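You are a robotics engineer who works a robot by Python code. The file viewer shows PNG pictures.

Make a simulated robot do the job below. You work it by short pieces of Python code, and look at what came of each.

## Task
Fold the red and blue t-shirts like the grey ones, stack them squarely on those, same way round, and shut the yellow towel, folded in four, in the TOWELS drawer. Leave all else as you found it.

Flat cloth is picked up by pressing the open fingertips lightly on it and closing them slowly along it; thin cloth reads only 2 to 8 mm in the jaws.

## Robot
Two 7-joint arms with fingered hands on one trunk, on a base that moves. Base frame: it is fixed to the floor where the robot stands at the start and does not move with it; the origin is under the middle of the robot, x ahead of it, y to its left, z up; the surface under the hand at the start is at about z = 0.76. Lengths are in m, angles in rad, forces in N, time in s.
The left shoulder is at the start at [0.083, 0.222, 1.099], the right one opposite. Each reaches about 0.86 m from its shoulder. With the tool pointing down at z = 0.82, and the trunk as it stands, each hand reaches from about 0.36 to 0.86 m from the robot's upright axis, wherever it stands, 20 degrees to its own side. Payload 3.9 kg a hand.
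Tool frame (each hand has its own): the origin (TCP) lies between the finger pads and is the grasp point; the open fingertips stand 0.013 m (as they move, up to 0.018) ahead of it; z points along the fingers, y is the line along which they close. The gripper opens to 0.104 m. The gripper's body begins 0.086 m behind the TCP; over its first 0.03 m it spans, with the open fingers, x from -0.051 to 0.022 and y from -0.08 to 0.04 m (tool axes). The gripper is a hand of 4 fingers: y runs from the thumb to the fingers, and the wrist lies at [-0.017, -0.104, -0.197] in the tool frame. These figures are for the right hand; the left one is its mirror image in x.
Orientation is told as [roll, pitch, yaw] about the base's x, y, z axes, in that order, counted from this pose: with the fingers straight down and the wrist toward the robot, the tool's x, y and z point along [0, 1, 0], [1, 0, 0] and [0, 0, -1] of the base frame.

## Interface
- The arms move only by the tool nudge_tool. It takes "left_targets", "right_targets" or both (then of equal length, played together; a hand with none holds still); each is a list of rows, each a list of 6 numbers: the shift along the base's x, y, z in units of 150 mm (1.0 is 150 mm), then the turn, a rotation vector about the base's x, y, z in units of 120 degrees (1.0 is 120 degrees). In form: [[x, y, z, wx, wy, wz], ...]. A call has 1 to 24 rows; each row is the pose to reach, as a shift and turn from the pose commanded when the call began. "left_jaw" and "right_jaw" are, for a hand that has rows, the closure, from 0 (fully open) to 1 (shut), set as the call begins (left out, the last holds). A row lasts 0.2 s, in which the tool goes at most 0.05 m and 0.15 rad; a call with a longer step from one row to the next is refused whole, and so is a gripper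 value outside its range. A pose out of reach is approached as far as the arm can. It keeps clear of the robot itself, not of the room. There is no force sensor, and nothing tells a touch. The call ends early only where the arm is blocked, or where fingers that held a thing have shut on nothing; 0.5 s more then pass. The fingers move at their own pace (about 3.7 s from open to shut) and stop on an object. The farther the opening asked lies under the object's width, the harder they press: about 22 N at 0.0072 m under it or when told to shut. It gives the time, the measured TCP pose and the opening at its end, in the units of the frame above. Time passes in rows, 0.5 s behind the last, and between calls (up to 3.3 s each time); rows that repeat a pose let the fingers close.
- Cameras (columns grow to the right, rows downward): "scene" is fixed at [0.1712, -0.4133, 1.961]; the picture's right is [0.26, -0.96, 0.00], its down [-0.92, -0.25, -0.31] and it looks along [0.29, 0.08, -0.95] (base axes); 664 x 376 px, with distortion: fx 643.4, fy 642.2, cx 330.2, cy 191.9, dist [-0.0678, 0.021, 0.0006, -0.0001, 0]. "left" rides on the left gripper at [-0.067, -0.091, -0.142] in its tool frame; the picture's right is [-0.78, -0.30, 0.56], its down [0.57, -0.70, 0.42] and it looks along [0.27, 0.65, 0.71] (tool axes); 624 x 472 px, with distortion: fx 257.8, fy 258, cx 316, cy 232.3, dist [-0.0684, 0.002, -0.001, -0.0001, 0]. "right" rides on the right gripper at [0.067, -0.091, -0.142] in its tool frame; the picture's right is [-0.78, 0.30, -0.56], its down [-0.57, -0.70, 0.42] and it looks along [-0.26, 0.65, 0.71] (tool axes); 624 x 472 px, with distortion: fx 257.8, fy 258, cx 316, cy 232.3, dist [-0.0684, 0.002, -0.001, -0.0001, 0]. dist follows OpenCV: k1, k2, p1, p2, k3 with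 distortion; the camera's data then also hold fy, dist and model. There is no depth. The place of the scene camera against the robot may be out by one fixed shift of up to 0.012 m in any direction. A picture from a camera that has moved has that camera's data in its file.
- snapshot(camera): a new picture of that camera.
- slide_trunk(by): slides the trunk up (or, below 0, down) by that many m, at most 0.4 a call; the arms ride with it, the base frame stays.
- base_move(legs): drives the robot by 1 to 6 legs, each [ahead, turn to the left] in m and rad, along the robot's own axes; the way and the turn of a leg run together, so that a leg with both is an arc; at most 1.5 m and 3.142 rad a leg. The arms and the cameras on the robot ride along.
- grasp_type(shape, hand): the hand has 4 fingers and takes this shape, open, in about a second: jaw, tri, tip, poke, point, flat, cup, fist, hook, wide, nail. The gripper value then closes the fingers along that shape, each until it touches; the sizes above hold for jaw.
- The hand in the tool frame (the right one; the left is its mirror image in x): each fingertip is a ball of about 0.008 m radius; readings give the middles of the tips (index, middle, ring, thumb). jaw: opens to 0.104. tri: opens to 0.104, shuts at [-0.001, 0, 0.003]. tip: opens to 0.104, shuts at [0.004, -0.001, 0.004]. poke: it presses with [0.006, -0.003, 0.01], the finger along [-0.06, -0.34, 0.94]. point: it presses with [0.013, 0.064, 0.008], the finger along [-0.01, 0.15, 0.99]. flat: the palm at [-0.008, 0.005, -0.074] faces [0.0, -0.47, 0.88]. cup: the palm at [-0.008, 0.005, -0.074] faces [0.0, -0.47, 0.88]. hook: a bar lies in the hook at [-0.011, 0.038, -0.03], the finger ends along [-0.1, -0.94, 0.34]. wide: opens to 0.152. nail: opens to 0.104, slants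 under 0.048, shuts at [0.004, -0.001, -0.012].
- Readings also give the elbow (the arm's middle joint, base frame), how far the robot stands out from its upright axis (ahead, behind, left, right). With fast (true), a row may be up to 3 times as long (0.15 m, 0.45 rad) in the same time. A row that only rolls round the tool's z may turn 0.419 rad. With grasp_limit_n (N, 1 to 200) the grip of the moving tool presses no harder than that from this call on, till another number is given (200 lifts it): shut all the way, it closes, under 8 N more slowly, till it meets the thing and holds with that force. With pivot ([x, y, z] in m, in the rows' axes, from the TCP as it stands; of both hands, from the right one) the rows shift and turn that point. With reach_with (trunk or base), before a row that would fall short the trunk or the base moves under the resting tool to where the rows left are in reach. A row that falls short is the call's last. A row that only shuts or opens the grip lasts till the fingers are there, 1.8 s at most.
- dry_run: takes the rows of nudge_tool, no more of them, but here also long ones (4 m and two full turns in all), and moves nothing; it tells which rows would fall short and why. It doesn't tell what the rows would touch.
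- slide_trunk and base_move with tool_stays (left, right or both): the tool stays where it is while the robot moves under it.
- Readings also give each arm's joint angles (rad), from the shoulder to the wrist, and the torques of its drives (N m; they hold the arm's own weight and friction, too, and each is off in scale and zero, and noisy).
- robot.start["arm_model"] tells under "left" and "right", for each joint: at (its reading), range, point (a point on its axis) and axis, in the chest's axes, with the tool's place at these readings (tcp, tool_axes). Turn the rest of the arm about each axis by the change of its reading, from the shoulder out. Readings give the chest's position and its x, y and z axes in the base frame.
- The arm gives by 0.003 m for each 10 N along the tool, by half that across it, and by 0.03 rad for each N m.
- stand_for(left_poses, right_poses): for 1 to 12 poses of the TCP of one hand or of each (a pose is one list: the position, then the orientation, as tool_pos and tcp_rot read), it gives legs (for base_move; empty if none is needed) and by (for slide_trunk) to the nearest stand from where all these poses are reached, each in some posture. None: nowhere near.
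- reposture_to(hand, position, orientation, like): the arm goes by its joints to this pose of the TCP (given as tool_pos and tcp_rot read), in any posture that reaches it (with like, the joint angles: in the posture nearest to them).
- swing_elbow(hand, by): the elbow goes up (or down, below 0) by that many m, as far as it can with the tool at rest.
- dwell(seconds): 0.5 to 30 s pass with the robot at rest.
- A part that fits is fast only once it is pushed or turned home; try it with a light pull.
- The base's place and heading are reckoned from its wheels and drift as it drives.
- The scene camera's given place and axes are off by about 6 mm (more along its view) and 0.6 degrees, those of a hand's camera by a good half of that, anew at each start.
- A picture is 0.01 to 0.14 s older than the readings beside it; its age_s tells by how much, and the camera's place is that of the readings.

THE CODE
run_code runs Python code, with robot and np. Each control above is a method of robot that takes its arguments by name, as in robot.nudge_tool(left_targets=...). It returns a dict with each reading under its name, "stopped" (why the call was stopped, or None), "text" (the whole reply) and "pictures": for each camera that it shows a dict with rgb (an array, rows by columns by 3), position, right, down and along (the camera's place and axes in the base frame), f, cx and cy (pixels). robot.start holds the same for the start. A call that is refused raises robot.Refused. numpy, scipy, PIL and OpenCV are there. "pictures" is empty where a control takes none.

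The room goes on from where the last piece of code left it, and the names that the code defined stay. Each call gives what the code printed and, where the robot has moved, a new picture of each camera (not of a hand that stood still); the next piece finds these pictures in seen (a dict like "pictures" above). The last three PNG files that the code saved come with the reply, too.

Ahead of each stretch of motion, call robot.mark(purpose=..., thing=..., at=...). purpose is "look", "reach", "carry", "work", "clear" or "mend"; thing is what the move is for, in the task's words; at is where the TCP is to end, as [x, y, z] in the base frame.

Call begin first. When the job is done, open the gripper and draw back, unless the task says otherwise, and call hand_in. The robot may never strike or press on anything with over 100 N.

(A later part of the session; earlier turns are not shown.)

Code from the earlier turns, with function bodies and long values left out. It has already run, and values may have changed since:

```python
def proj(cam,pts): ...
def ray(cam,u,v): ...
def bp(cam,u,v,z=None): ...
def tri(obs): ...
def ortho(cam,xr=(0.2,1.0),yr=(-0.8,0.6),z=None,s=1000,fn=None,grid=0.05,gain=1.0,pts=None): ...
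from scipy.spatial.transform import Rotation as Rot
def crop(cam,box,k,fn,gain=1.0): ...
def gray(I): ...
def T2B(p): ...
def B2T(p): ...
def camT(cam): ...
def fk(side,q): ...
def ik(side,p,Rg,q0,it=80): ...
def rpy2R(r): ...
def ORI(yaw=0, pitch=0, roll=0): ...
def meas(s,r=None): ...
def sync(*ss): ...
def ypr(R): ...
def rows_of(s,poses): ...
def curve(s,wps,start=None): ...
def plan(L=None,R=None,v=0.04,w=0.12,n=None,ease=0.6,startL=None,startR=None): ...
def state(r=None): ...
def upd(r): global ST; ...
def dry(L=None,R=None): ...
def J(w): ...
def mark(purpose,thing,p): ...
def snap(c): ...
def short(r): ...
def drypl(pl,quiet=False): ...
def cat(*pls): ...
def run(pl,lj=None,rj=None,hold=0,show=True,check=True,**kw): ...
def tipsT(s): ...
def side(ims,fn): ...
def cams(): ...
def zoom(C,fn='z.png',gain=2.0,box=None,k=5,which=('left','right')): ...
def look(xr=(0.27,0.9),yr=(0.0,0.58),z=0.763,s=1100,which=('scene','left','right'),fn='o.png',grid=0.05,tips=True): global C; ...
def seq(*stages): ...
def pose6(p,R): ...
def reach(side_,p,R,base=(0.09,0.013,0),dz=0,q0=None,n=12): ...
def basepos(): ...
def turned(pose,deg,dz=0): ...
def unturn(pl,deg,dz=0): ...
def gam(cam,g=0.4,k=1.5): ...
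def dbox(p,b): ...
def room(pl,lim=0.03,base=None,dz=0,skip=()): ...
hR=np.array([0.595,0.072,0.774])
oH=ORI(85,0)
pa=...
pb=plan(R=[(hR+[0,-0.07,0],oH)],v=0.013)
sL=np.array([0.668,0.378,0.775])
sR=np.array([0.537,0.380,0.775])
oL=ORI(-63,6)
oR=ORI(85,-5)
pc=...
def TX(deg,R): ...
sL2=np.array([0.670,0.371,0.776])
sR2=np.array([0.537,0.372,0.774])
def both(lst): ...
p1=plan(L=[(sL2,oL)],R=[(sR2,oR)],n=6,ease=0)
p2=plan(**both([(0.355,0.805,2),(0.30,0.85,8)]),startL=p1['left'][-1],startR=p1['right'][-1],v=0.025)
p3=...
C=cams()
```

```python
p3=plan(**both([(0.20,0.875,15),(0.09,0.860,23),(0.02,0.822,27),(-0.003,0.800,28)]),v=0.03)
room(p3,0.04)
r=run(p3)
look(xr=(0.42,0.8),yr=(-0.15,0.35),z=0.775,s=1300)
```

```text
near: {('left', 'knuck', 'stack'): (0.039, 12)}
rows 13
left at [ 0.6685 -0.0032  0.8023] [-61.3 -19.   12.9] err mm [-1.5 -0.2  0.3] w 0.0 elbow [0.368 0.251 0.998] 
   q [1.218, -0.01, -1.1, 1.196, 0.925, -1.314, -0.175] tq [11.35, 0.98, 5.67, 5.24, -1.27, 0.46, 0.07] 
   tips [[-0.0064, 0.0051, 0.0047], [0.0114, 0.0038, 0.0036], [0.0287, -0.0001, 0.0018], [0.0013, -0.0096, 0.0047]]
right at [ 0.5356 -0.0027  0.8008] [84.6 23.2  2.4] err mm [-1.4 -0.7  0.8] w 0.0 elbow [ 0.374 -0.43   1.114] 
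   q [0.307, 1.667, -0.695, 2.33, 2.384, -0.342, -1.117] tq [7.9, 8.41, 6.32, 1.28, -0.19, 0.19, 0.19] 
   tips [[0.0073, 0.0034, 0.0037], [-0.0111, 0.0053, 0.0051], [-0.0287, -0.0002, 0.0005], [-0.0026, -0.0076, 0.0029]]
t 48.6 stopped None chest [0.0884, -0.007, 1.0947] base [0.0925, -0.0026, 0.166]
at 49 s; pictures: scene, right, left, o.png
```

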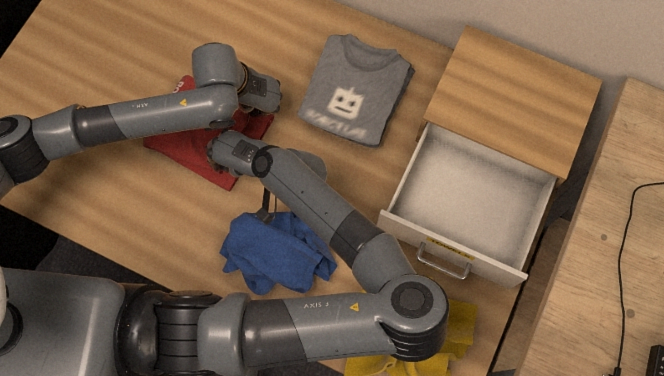

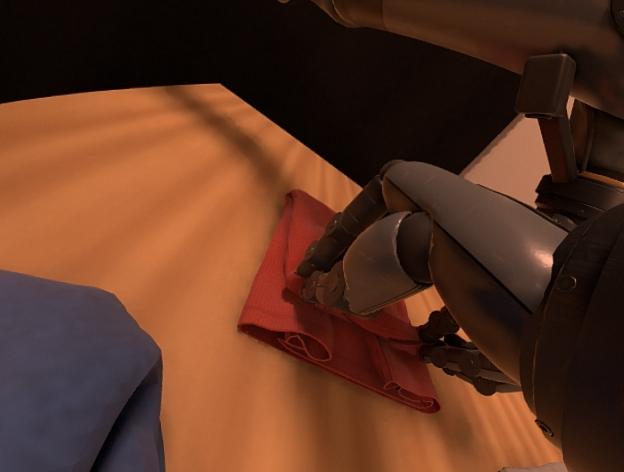

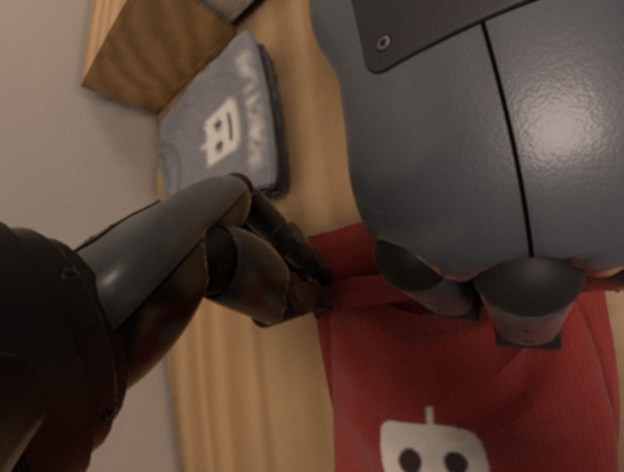

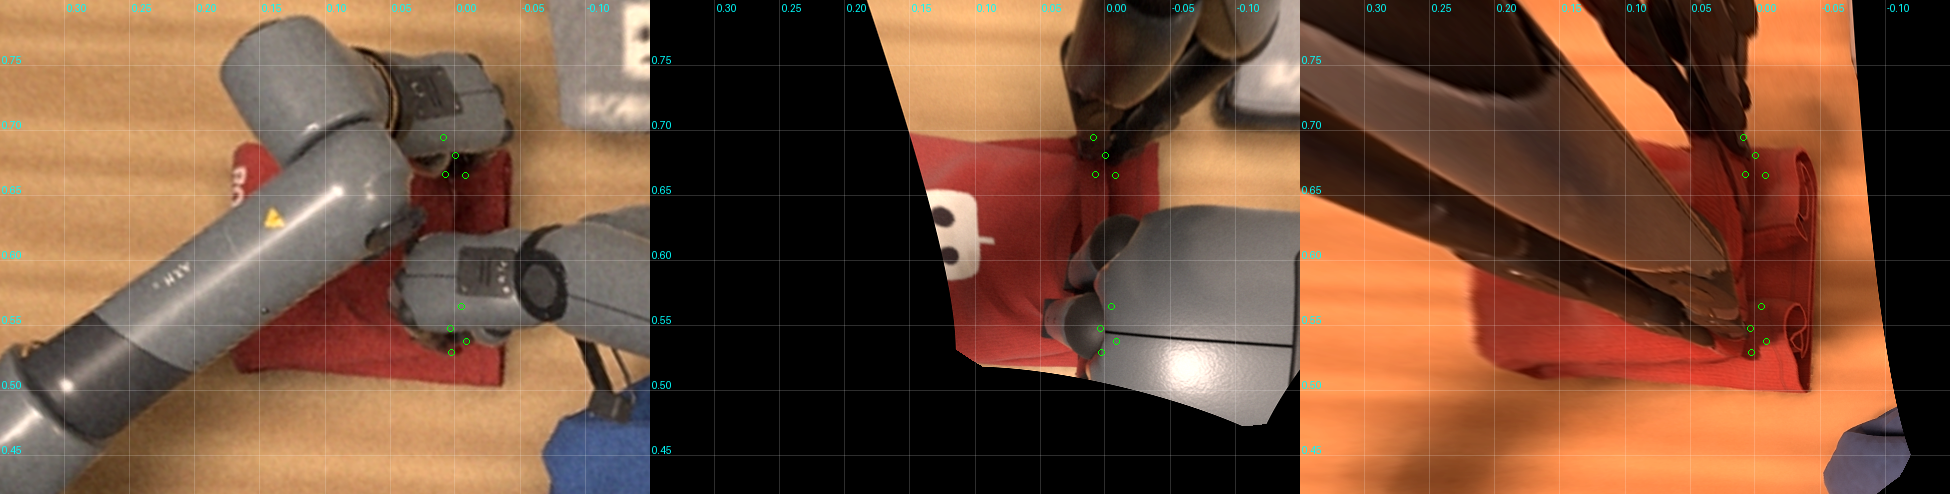

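```python
mark('clear','red t-shirt',(0.67,-0.02,0.87))
p1=plan(**both([(-0.008,0.797,20),(-0.028,0.793,6),(-0.048,0.792,0)]),n=9,ease=0)
p2=plan(L=[((0.672,-0.052,0.82),oL),((0.66,0.03,0.885),ORI(-72,6))],R=[((0.535,-0.052,0.82),oR),((0.50,0.0,0.885),ORI(55,0))],startL=p1['left'][-1],startR=p1['right'][-1],v=0.03)
room(cat(p1,p2),0.03)
r=run(cat(p1,p2),lj=J(0.026),rj=J(0.026))
look(xr=(0.42,0.8),yr=(-0.15,0.35),z=0.78,s=1300)
```

```text
near: {('right', 'elbow', 'table'): (-0.015, 11)}
DRY(16 rows): right hand would fall short: row 12, 13, 14, 15, 16 (row 12: joint 4 at its end (1 is at the shoulder); short by 0.009 m and 0.052 rad; the last pose is in reach with the trunk moved by 0.05 m; with reach_with the robot looks for a place from which the rows are in reach)
Traceback (most recent call last):
  File "code35", line 6, in <module>
    r=run(cat(p1,p2),lj=J(0.026),rj=J(0.026))
  File "code8", line 12, in run
    if check and not drypl(pl): raise RuntimeError('dry run fails')
                                ^^^^^^^^^^^^^^^^^^^^^^^^^^^^^^^^^^^
RuntimeError: dry run fails
at 49 s; pictures: scene
```

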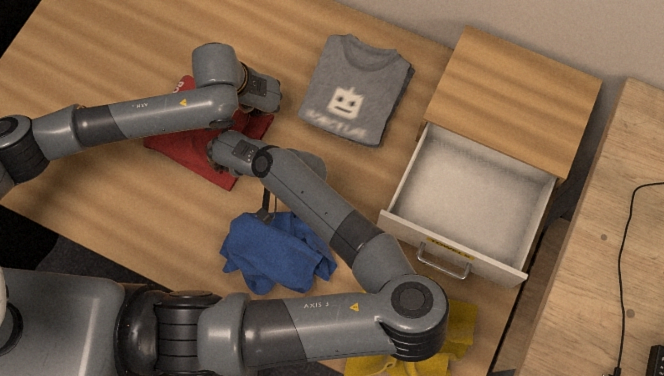

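```python
p1=plan(**both([(-0.008,0.797,20),(-0.028,0.793,6),(-0.048,0.792,0)]),n=9,ease=0)
p2=plan(L=[((0.674,-0.048,0.82),oL),((0.68,0.05,0.885),ORI(-72,6))],R=[((0.541,-0.048,0.82),ORI(83,-5)),((0.565,-0.03,0.875),ORI(60,-3))],startL=p1['left'][-1],startR=p1['right'][-1],v=0.03)
if drypl(cat(p1,p2)):
    r=run(cat(p1,p2),lj=J(0.026),rj=J(0.026))
    look(xr=(0.42,0.8),yr=(-0.15,0.35),z=0.78,s=1300)
```

```text
rows 15
left at [0.6783 0.0498 0.8856] [-71.7   6.1   0.3] err mm [-1.7 -0.2  0.6] w 0.0273 elbow [0.35  0.338 0.997] 
   q [1.126, 0.267, -0.794, 1.382, 1.388, -1.229, -0.517] tq [13.14, 1.68, 6.15, 5.2, -0.31, 0.46, 0.09] 
   tips [[-0.0086, 0.0213, 0.0036], [0.0114, 0.0213, 0.004], [0.0306, 0.022, 0.0006], [-0.0008, -0.0229, 0.0026]]
right at [ 0.5639 -0.0303  0.8762] [60.1 -2.7  0.1] err mm [-1.1 -0.3  1.2] w 0.026 elbow [ 0.352 -0.389  0.937] 
   q [0.059, 0.997, -0.099, 2.51, 1.066, -1.419, 0.194] tq [7.32, 6.78, 6.08, 2.25, -0.88, 0.55, 0.12] 
   tips [[0.0084, 0.0214, 0.0047], [-0.0111, 0.0205, 0.005], [-0.0313, 0.021, 0.0008], [0.0002, -0.0221, 0.0027]]
t 52.4 stopped None chest [0.0881, -0.0073, 1.095] base [0.0925, -0.0026, 0.166]
at 52 s; pictures: scene, right, left, o.png
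```

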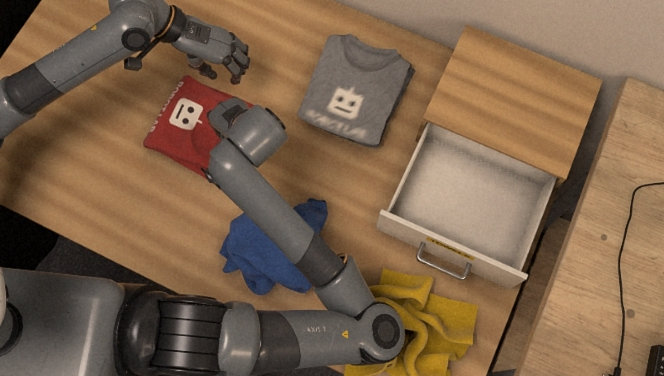

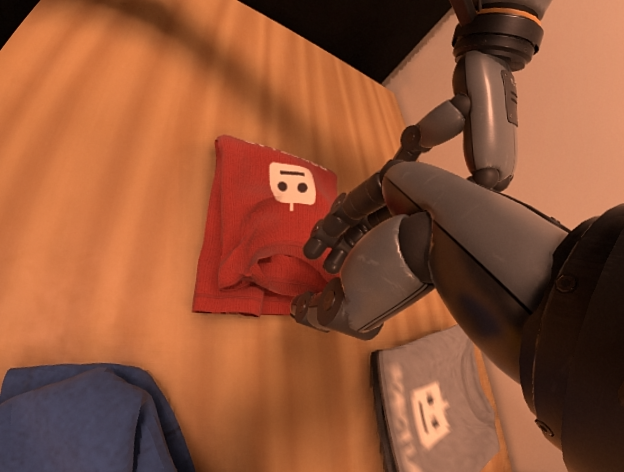

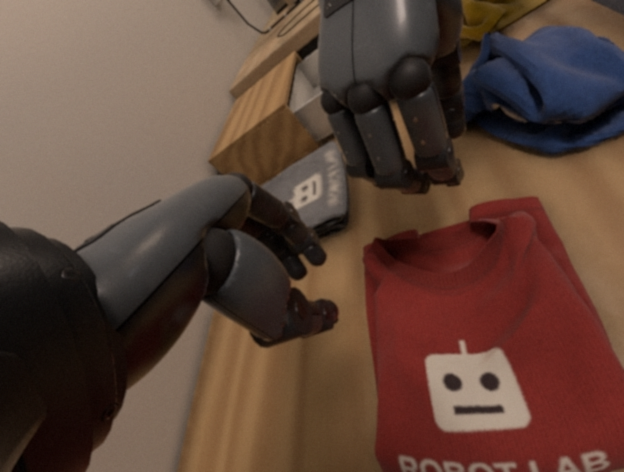

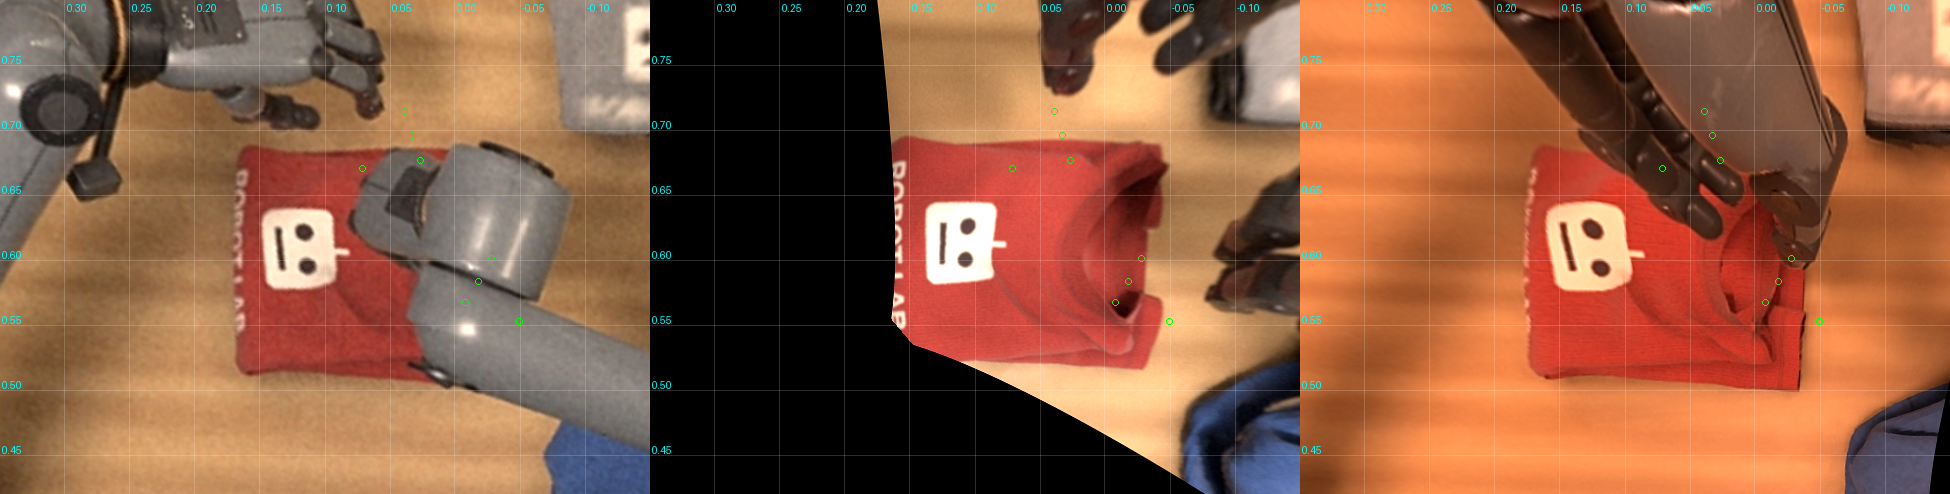

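```python
side([crop(C['right'],(180,125,370,335),5,None,1.7),crop(C['left'],(340,170,600,380),4,None,1.8).resize((1040,840)).crop((0,0,1040,1050))],'z.png')
```

```text
at 52 s; pictures: z.png
```

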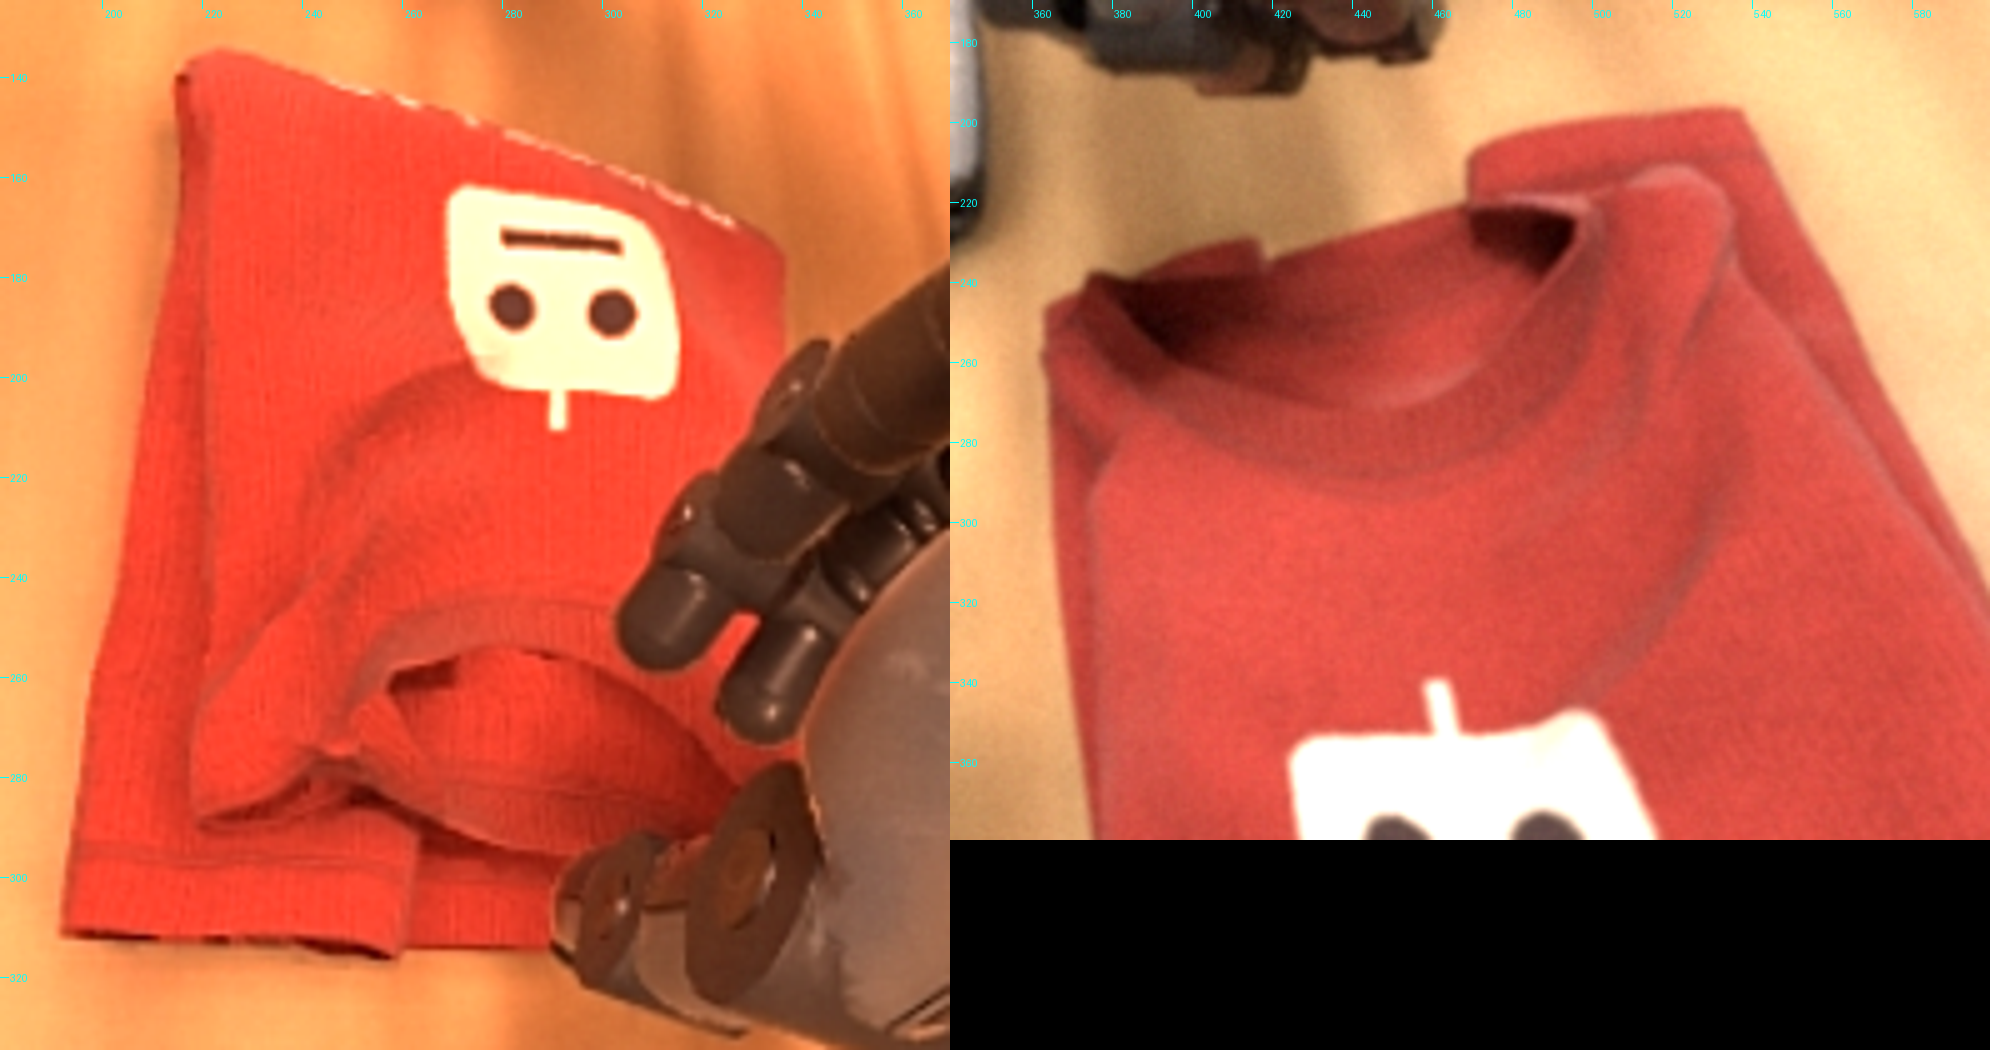

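```python
mark('reach','red t-shirt',(0.597,0.078,0.784))
r=upd(robot.base_move(legs=[[0.0,float(np.radians(-29.6))]],tool_stays='left'));sync();state();print(basepos())
tw=np.array([0.600,0.080,0.785])
p1=plan(L=[((0.615,0.075,0.85),ORI(-88,3)),(tw+[0,0,0.03],ORI(-90,3)),(tw,ORI(-90,3))],v=0.025)
p2=plan(L=[((0.605,0.072,0.785),ORI(0,3))],startL=p1['left'][-1],w=0.1)
print(drypl(cat(p1,p2)));room(cat(p1,p2))
r=run(p1,lj=J(0.085))
look(xr=(0.42,0.8),yr=(-0.15,0.35),z=0.78,s=1300)
```

```text
left at [0.6794 0.0457 0.8854] [-72.5   6.    0.2] err mm [0. 0. 0.] w 0.0273 elbow [0.4   0.389 0.97 ] 
   q [0.593, 0.932, -0.419, 1.957, 1.391, -1.216, -0.293] tq [10.57, 6.02, 6.75, 4.23, -0.52, 0.57, 0.02] 
   tips [[-0.0086, 0.0213, 0.0036], [0.0114, 0.0213, 0.004], [0.0306, 0.022, 0.0006], [-0.0008, -0.0229, 0.0026]]
right at [ 0.4805 -0.2629  0.8757] [29.9 -3.   0.2] err mm [0. 0. 0.] w 0.026 elbow [ 0.118 -0.468  0.938] 
   q [0.061, 0.998, -0.099, 2.51, 1.068, -1.422, 0.197] tq [6.59, 5.89, 5.77, 2.68, -0.84, 0.64, 0.09] 
   tips [[0.0084, 0.0214, 0.0047], [-0.0111, 0.0205, 0.005], [-0.0313, 0.021, 0.0008], [0.0002, -0.0221, 0.0027]]
t 57.7 stopped None chest [0.0887, -0.0068, 1.0946] base [0.0856, -0.0064, -0.356]
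(array([0.08539582, 0.00871057, 0.        ]), np.float64(-10.297297506657307))
True
  near: {('left', 'elbow', 'table'): (0.025, 25)}
rows 7
left at [0.6001 0.0799 0.7853] [-90.    3.1   0.2] err mm [ 0.1 -0.1  0.3] w 0.0843 elbow [0.346 0.419 0.947] 
   q [0.339, 0.984, -0.428, 2.053, 1.491, -1.21, -0.679] tq [7.67, 6.85, 6.04, 5.36, -0.24, 0.4, 0.08] 
   tips [[-0.0107, 0.0488, 0.0034], [0.011, 0.0503, 0.0042], [0.0337, 0.051, 0.0009], [0.0001, -0.0518, 0.0035]]
right at [ 0.4803 -0.2626  0.8759] [29.9 -2.9  0.2] err mm [-0.2  0.3  0.2] w 0.026 elbow [ 0.118 -0.468  0.937] 
   q [0.061, 0.997, -0.099, 2.51, 1.068, -1.422, 0.197] tq [7.44, 6.67, 5.52, 2.98, -0.92, 0.64, 0.08] 
   tips [[0.0084, 0.0214, 0.0047], [-0.0111, 0.0205, 0.005], [-0.0313, 0.021, 0.0008], [0.0002, -0.0221, 0.0027]]
t 59.4 stopped None chest [0.0884, -0.0066, 1.0947] base [0.0857, -0.0064, -0.354]
at 59 s; pictures: scene, right, left, o.png
```

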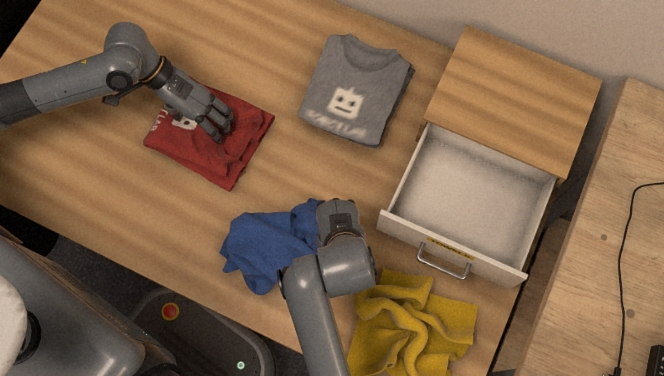

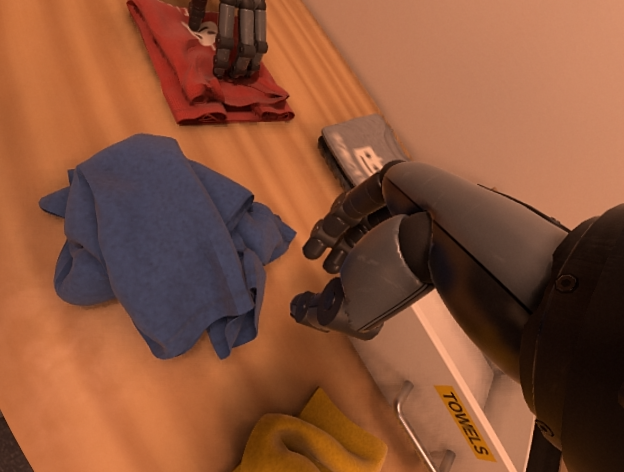

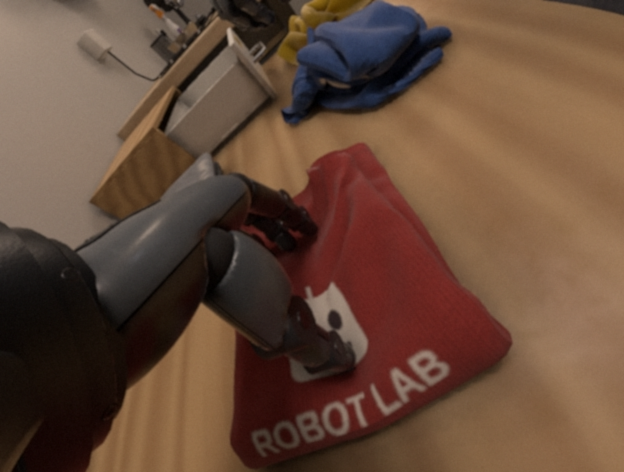

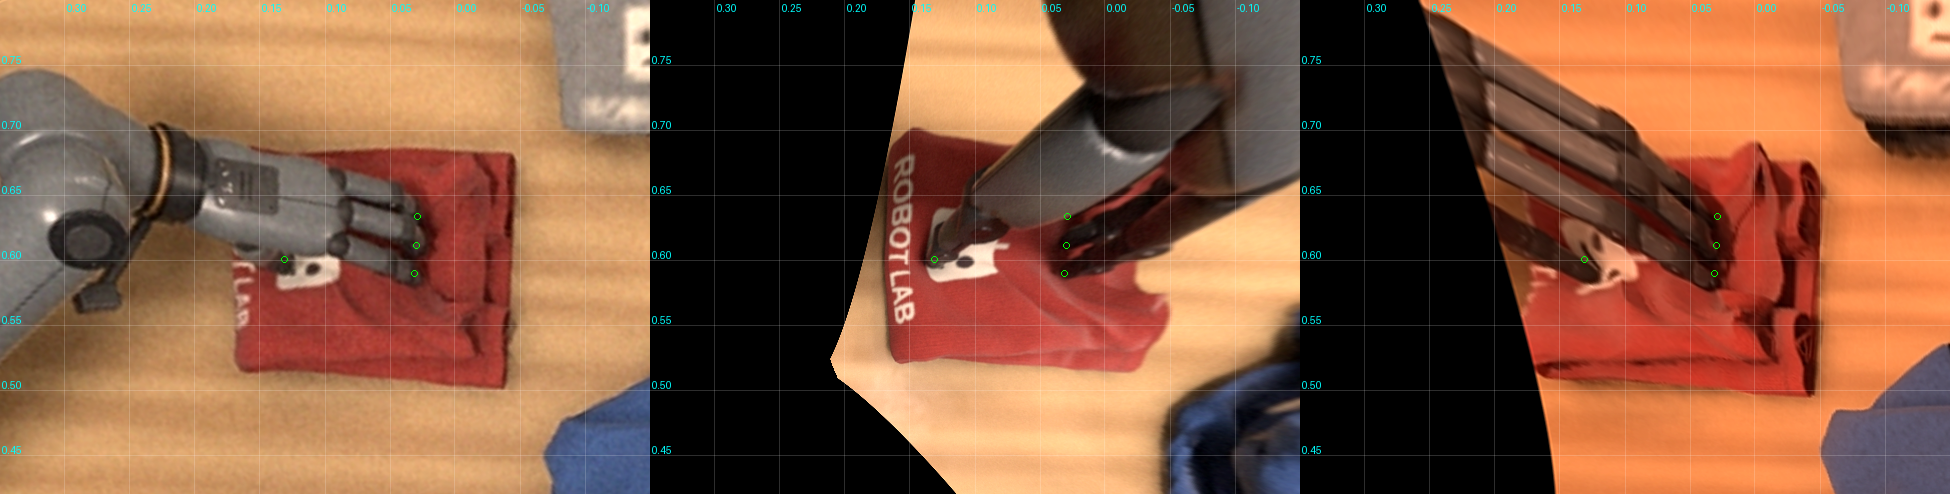

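```python
mark('work','red t-shirt',(0.605,0.075,0.78))
r=run(seq(dict(L=[((0.600,0.080,0.7795),ORI(-90,3))],n=1),dict(L=[((0.602,0.080,0.7795),ORI(-55,3))],w=0.1)))
look(xr=(0.42,0.8),yr=(-0.15,0.35),z=0.78,s=1300)
```

```text
rows 9
left at [0.6022 0.08   0.7828] [-55.1   3.2   0.4] err mm [0.2 0.  3.3] w 0.086 elbow [0.301 0.427 0.924] 
   q [0.147, 0.958, -0.442, 2.251, 0.887, -1.058, 0.07] tq [4.63, 5.6, 3.49, 4.97, -0.37, 0.16, 0.14] 
   tips [[-0.0107, 0.0488, 0.0034], [0.011, 0.0503, 0.0042], [0.0337, 0.051, 0.0009], [0.0002, -0.0517, 0.0026]]
right at [ 0.4802 -0.2629  0.8758] [29.9 -2.9  0.2] err mm [-0.2  0.1  0.1] w 0.026 elbow [ 0.118 -0.468  0.937] 
   q [0.061, 0.997, -0.099, 2.51, 1.068, -1.422, 0.197] tq [7.02, 6.56, 5.77, 2.69, -0.89, 0.65, 0.12] 
   tips [[0.0084, 0.0214, 0.0047], [-0.0111, 0.0205, 0.005], [-0.0313, 0.021, 0.0008], [0.0002, -0.0221, 0.0027]]
t 61.8 stopped None chest [0.0882, -0.0068, 1.0947] base [0.0857, -0.0064, -0.354]
at 62 s; pictures: scene, left, o.png
```

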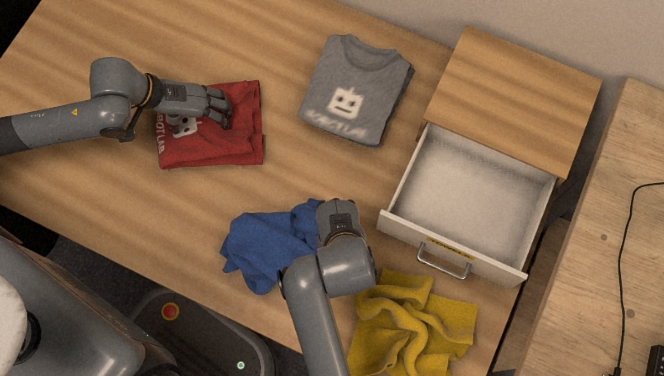

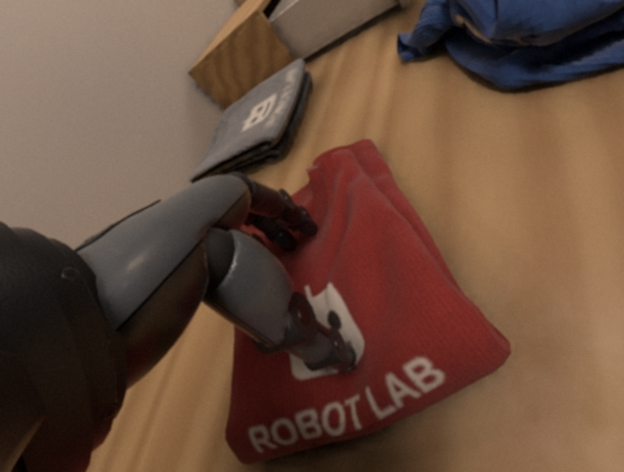

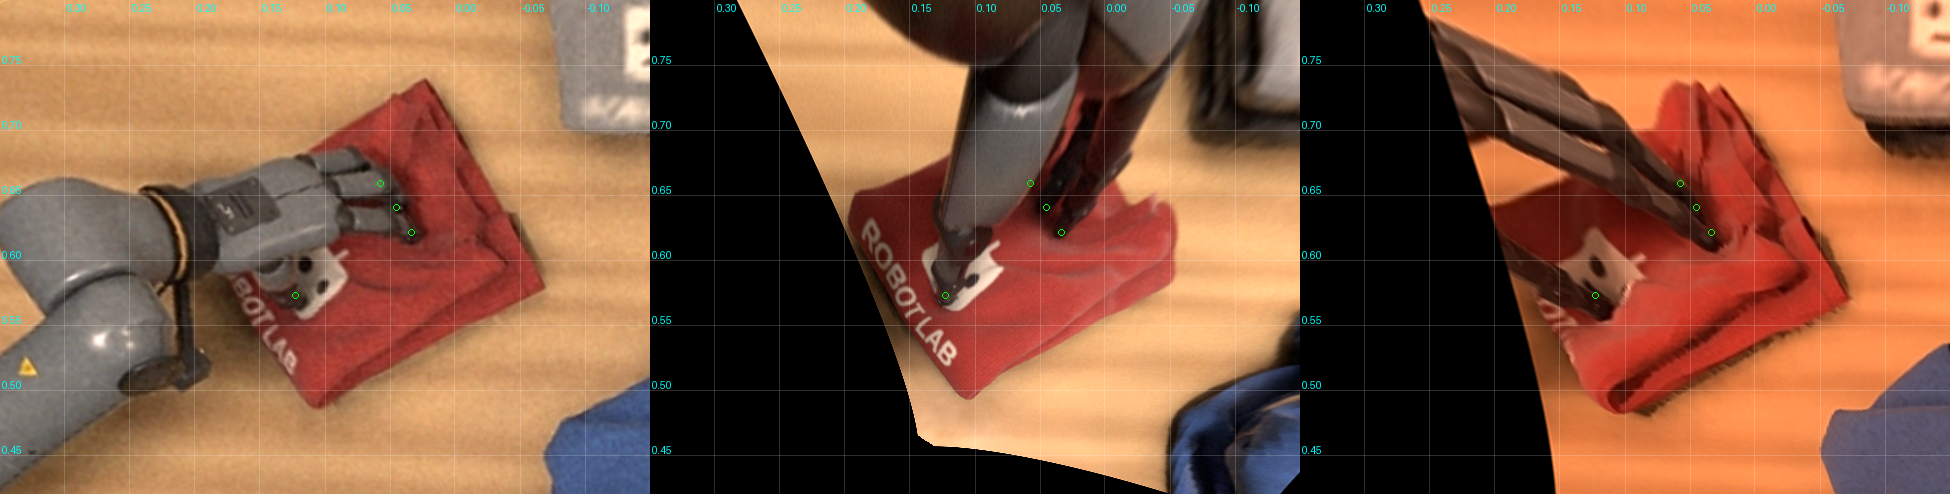

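```python
p1=plan(L=[((0.612,0.072,0.7795),ORI(2,3))],w=0.1)
p2=plan(L=[((0.615,0.074,0.81),ORI(2,3)),((0.68,0.15,0.86),ORI(-25,3))],startL=p1['left'][-1])
room(cat(p1,p2))
r=run(cat(p1,p2))
look(xr=(0.45,0.95),yr=(-0.3,0.25),z=0.78,s=1200)
```

```text
near: {('left', 'elbow', 'table'): (0.019, 11)}
rows 18
left at [0.6794 0.149  0.8594] [-24.7   2.8  -0. ] err mm [-0.6 -1.  -0.6] w 0.0843 elbow [0.322 0.388 0.895] 
   q [0.229, 0.763, -0.197, 2.173, 0.653, -1.408, 0.384] tq [7.72, 5.94, 5.08, 6.54, -1.29, 0.61, 0.06] 
   tips [[-0.0107, 0.0488, 0.0034], [0.0115, 0.0512, 0.0027], [0.0337, 0.051, 0.0009], [0.0009, -0.0508, 0.0027]]
right at [ 0.4804 -0.2628  0.8758] [29.9 -2.9  0.2] err mm [-0.   0.1  0.1] w 0.026 elbow [ 0.118 -0.468  0.937] 
   q [0.061, 0.997, -0.098, 2.51, 1.07, -1.424, 0.197] tq [7.53, 6.7, 5.96, 3.07, -0.92, 0.67, 0.1] 
   tips [[0.0084, 0.0214, 0.0047], [-0.0111, 0.0205, 0.005], [-0.0313, 0.021, 0.0008], [0.0002, -0.0221, 0.0027]]
t 66.5 stopped None chest [0.0886, -0.007, 1.0941] base [0.0856, -0.0064, -0.354]
at 67 s; pictures: scene, left, o.png
```

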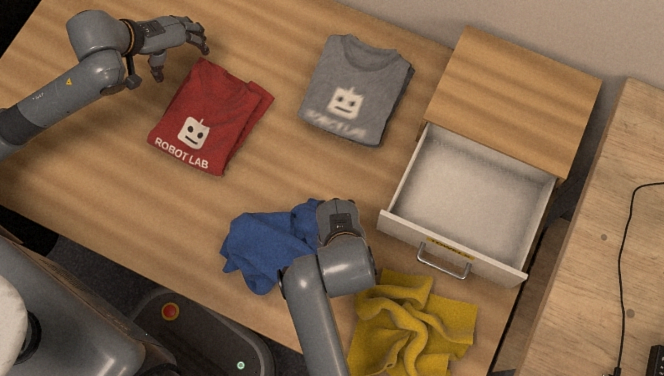

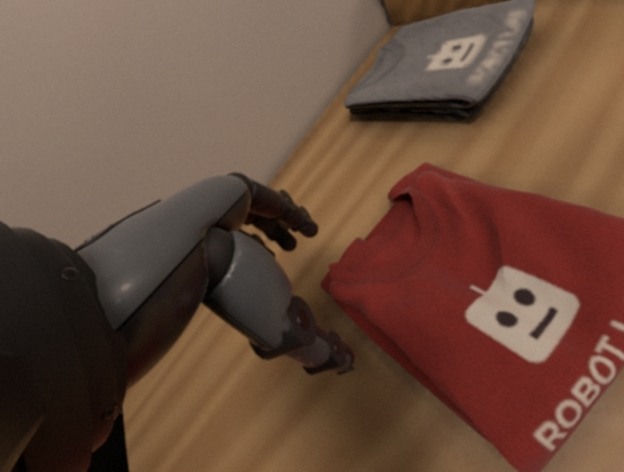

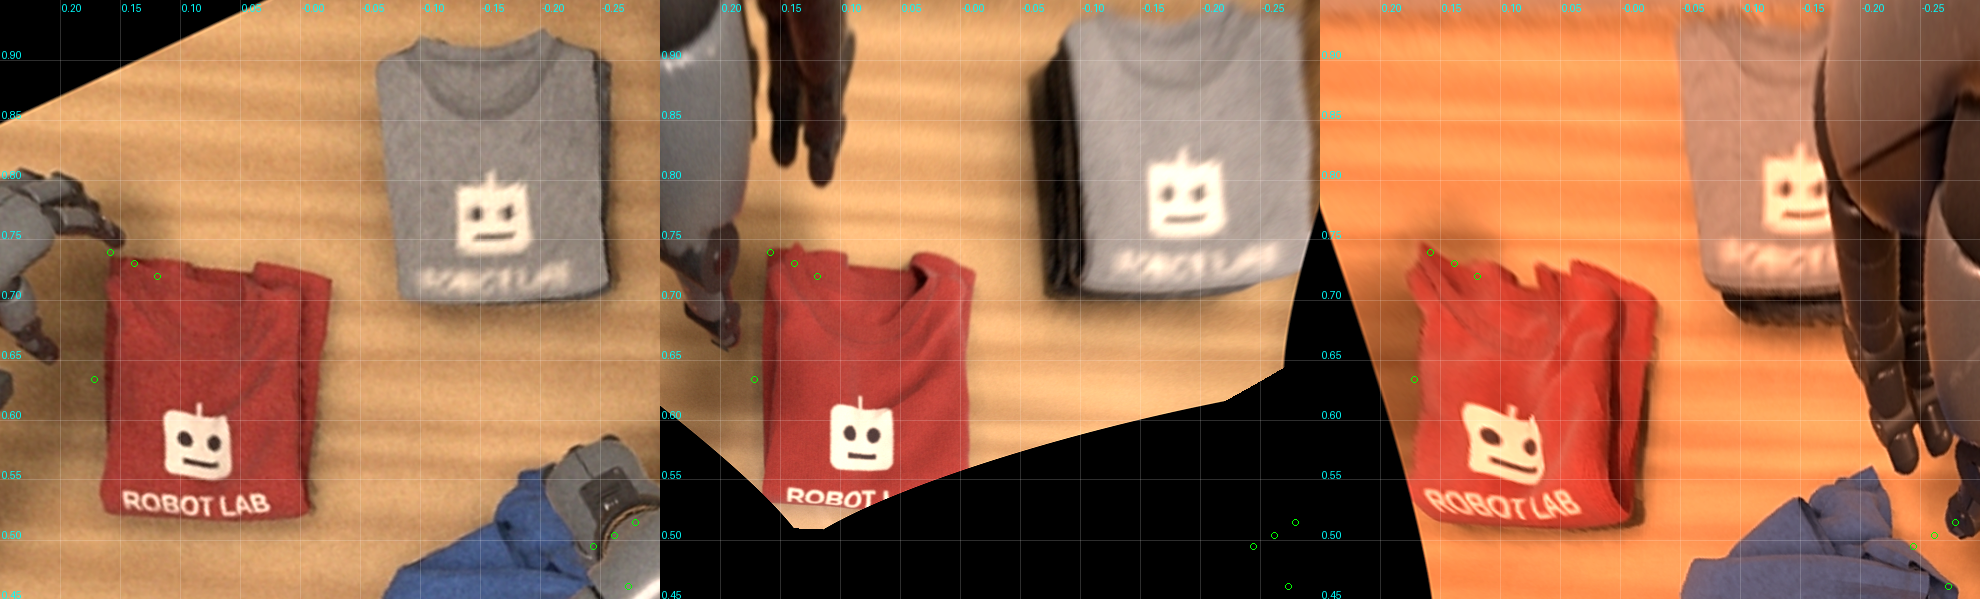

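```python
def TY(deg,R): return Rot.from_euler('y',-deg,degrees=True).as_matrix()@R
gL=np.array([0.709,0.137,0.776]);gR=np.array([0.697,0.016,0.774]);oL=ORI(-24,-7);oR=ORI(24,-7)
def pair(mid,tilt,yaw=0,spread=0):
    Q=Rot.from_euler('z',yaw,degrees=True).as_matrix();h=(gL-gR)/2+[0,spread/2,0]
    return (np.array(mid)+Q@h,Q@TY(tilt,oL)),(np.array(mid)-Q@h,Q@TY(tilt,oR))
def pairs(lst):
    x=[pair(*a) for a in lst];return dict(L=[a[0] for a in x],R=[a[1] for a in x])
mid=(gL+gR)/2
app=seq(dict(L=[((0.695,0.143,0.85),ORI(-24,-2)),(gL+[0,0,0.04],oL)],R=[((0.63,-0.08,0.865),ORI(26,-4)),(gR+[0,0,0.04],oR)]),dict(L=[(gL,oL)],R=[(gR,oR)],n=3))
for te in(10,18,26):
    rest=plan(**pairs([((0.685,mid[1],0.83),5),((0.63,mid[1]-0.01,0.93),22),((0.65,-0.04,0.99),35),((0.70,-0.16,0.985),35,3),((0.76,-0.16,0.945),30,3),((0.82,-0.16,0.895),te+4,3),((0.872,-0.16,0.815),te,3)]),startL=app['left'][-1],startR=app['right'][-1])
    print(te,drypl(app),drypl(cat(app,rest)))
room(cat(app,rest))
```

```text
10 True True
18 True True
26 True True
at 67 s; pictures: scene
```

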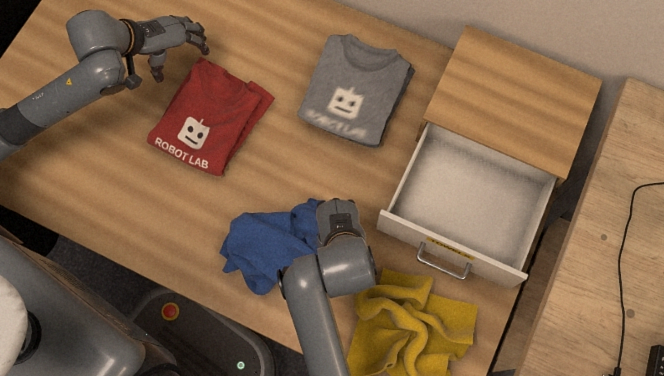

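```python
mark('reach','red t-shirt',gL)
r=run(app,lj=J(0.048),rj=J(0.048))
C=cams();zoom(C,gain=1.8)
```

```text
rows 14
left at [0.7091 0.1357 0.7828] [-23.8  -5.9   0.1] err mm [ 0.1 -1.3  6.8] w 0.048 elbow [0.353 0.361 0.893] 
   q [0.354, 0.7, -0.367, 1.883, 0.628, -1.372, 0.365] tq [5.26, 5.4, 1.55, 2.95, 0.31, -0.67, -0.23] 
   tips [[-0.0102, 0.0311, 0.0048], [0.0113, 0.0319, 0.004], [0.0322, 0.0316, 0.0012], [-0.0004, -0.0334, 0.0029]]
right at [0.6966 0.0169 0.7802] [24.2 -6.1  0.1] err mm [-0.4  0.9  6.2] w 0.0475 elbow [ 0.371 -0.265  0.941] 
   q [0.942, 0.213, -0.97, 1.407, 0.616, -1.248, 0.578] tq [10.76, 0.21, 2.75, 2.64, 0.06, -0.26, 0.08] 
   tips [[0.0097, 0.0311, 0.0045], [-0.0109, 0.0319, 0.003], [-0.0319, 0.0316, 0.0011], [-0.0002, -0.0324, 0.0031]]
t 69.8 stopped None chest [0.0864, -0.0069, 1.0946] base [0.0857, -0.0064, -0.354]
at 70 s; pictures: scene, right, left, z.png
```

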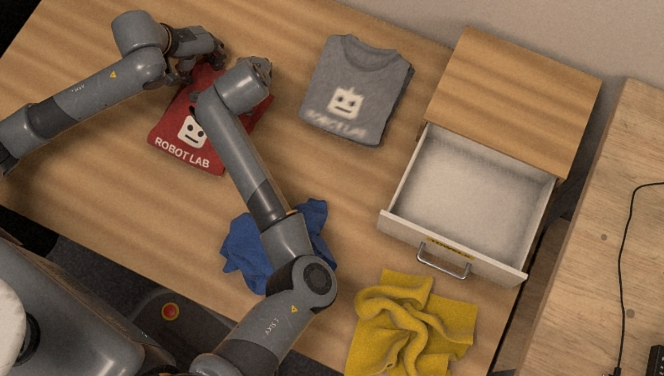

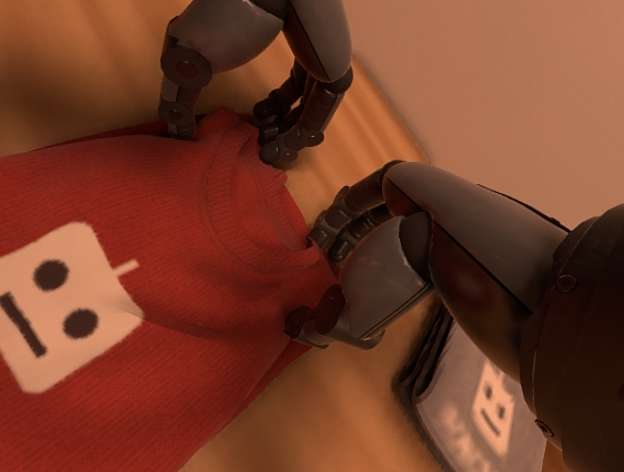

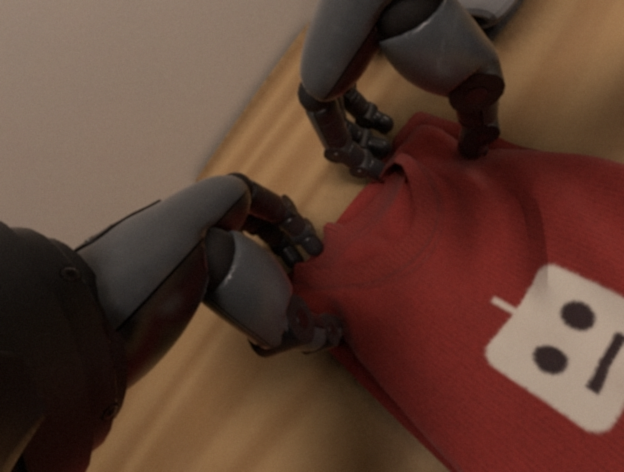

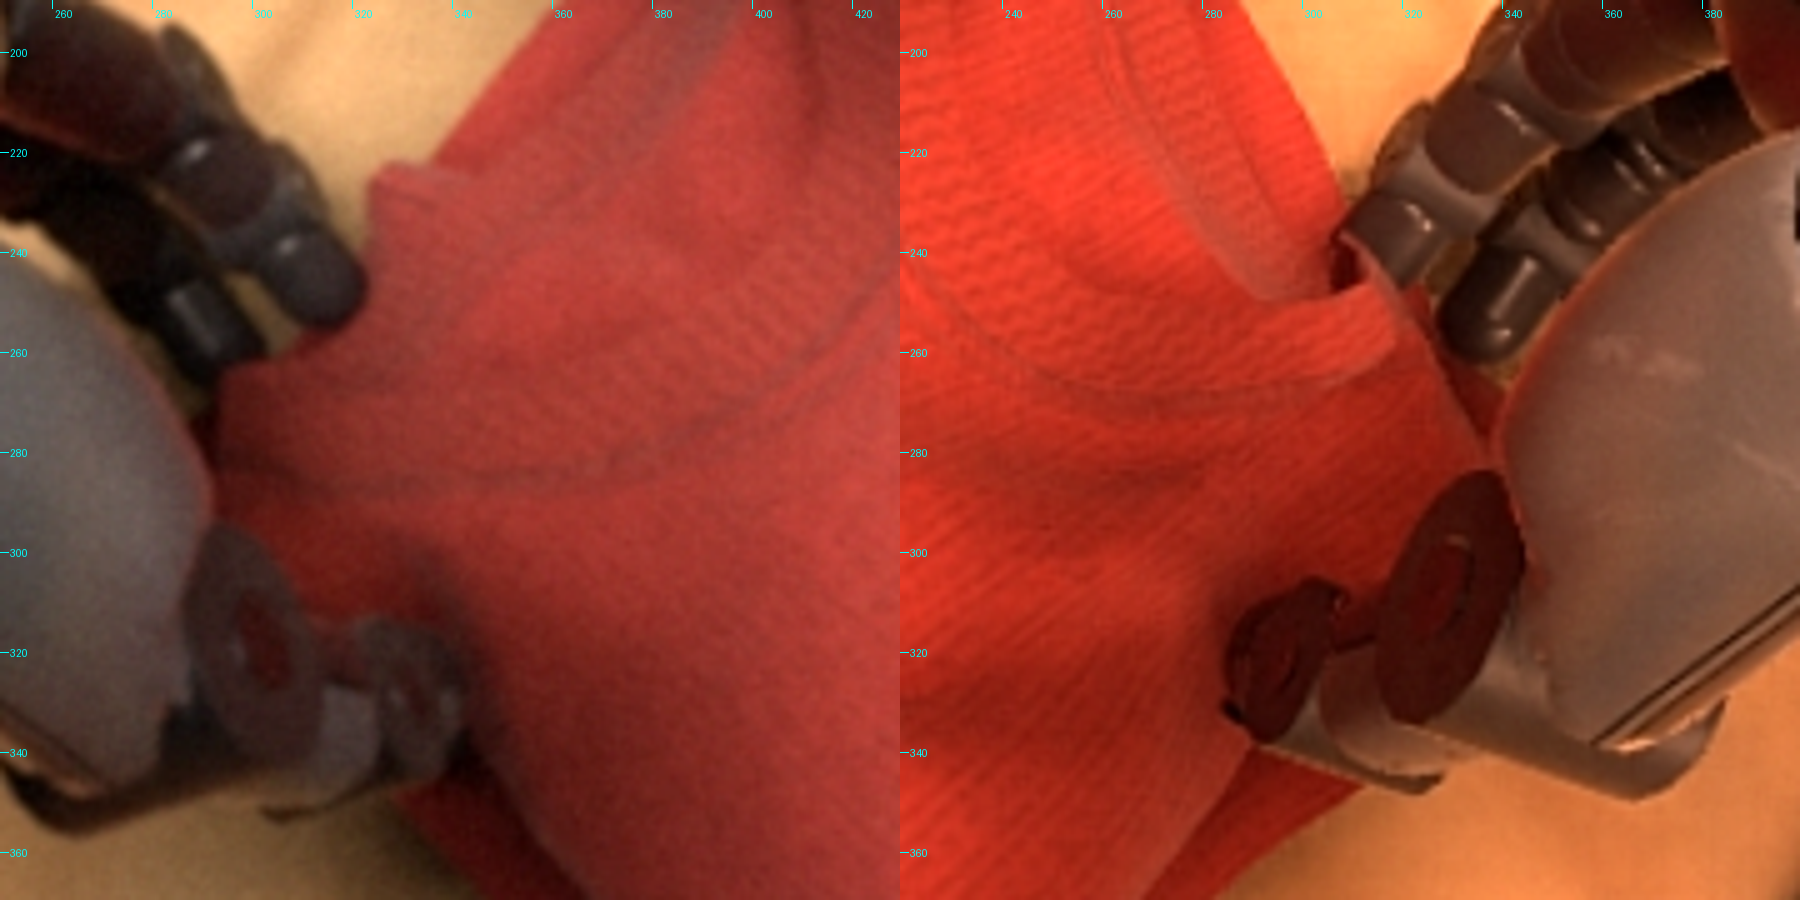

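```python
gL=np.array([0.705,0.139,0.779]);gR=np.array([0.693,0.014,0.7765]);oL=ORI(-24,-3);oR=ORI(24,-3);mid=(gL+gR)/2
mark('carry','red t-shirt',(0.872,-0.10,0.82))
p0=plan(L=[(gL,oL)],R=[(gR,oR)],n=2,ease=0)
p0={s:x+[x[-1]]*7 for s,x in p0.items()}
p1=plan(**pairs([((0.682,mid[1],0.84),5)]),startL=p0['left'][-1],startR=p0['right'][-1],v=0.018)
r=run(cat(p0,p1),lj=1,rj=1)
C=cams();side([crop(C['left'],(200,60,620,460),2,None,1.8),crop(C['right'],(0,60,420,460),2,None,1.8)],'z.png')
```

```text
rows 14
left at [0.6877 0.1381 0.8414] [-23.8   1.6   2.2] err mm [-0.3 -0.9  0.1] w 0.0 elbow [0.331 0.38  0.894] 
   q [0.269, 0.752, -0.286, 2.122, 0.576, -1.4, 0.417] tq [8.37, 6.19, 5.11, 6.39, -1.36, 0.44, -0.05] 
   tips [[-0.0065, 0.0042, 0.0045], [0.0111, 0.0037, 0.0052], [0.029, 0.0003, 0.001], [0.0004, -0.0158, 0.0034]]
right at [0.6761 0.0148 0.8393] [23.9  1.4 -2.1] err mm [0.1 0.8 0.6] w 0.0 elbow [ 0.361 -0.292  0.934] 
   q [0.892, 0.3, -0.939, 1.688, 0.494, -1.332, 0.661] tq [15.42, -0.24, 7.23, 3.97, -1.26, 0.45, 0.07] 
   tips [[0.0067, 0.0035, 0.0038], [-0.0106, 0.0052, 0.005], [-0.0288, 0.0002, 0.0006], [-0.0008, -0.0157, 0.0031]]
t 73.3 stopped None chest [0.0888, -0.0069, 1.0942] base [0.0856, -0.0064, -0.354]
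at 73 s; pictures: scene, right, left, z.png
```

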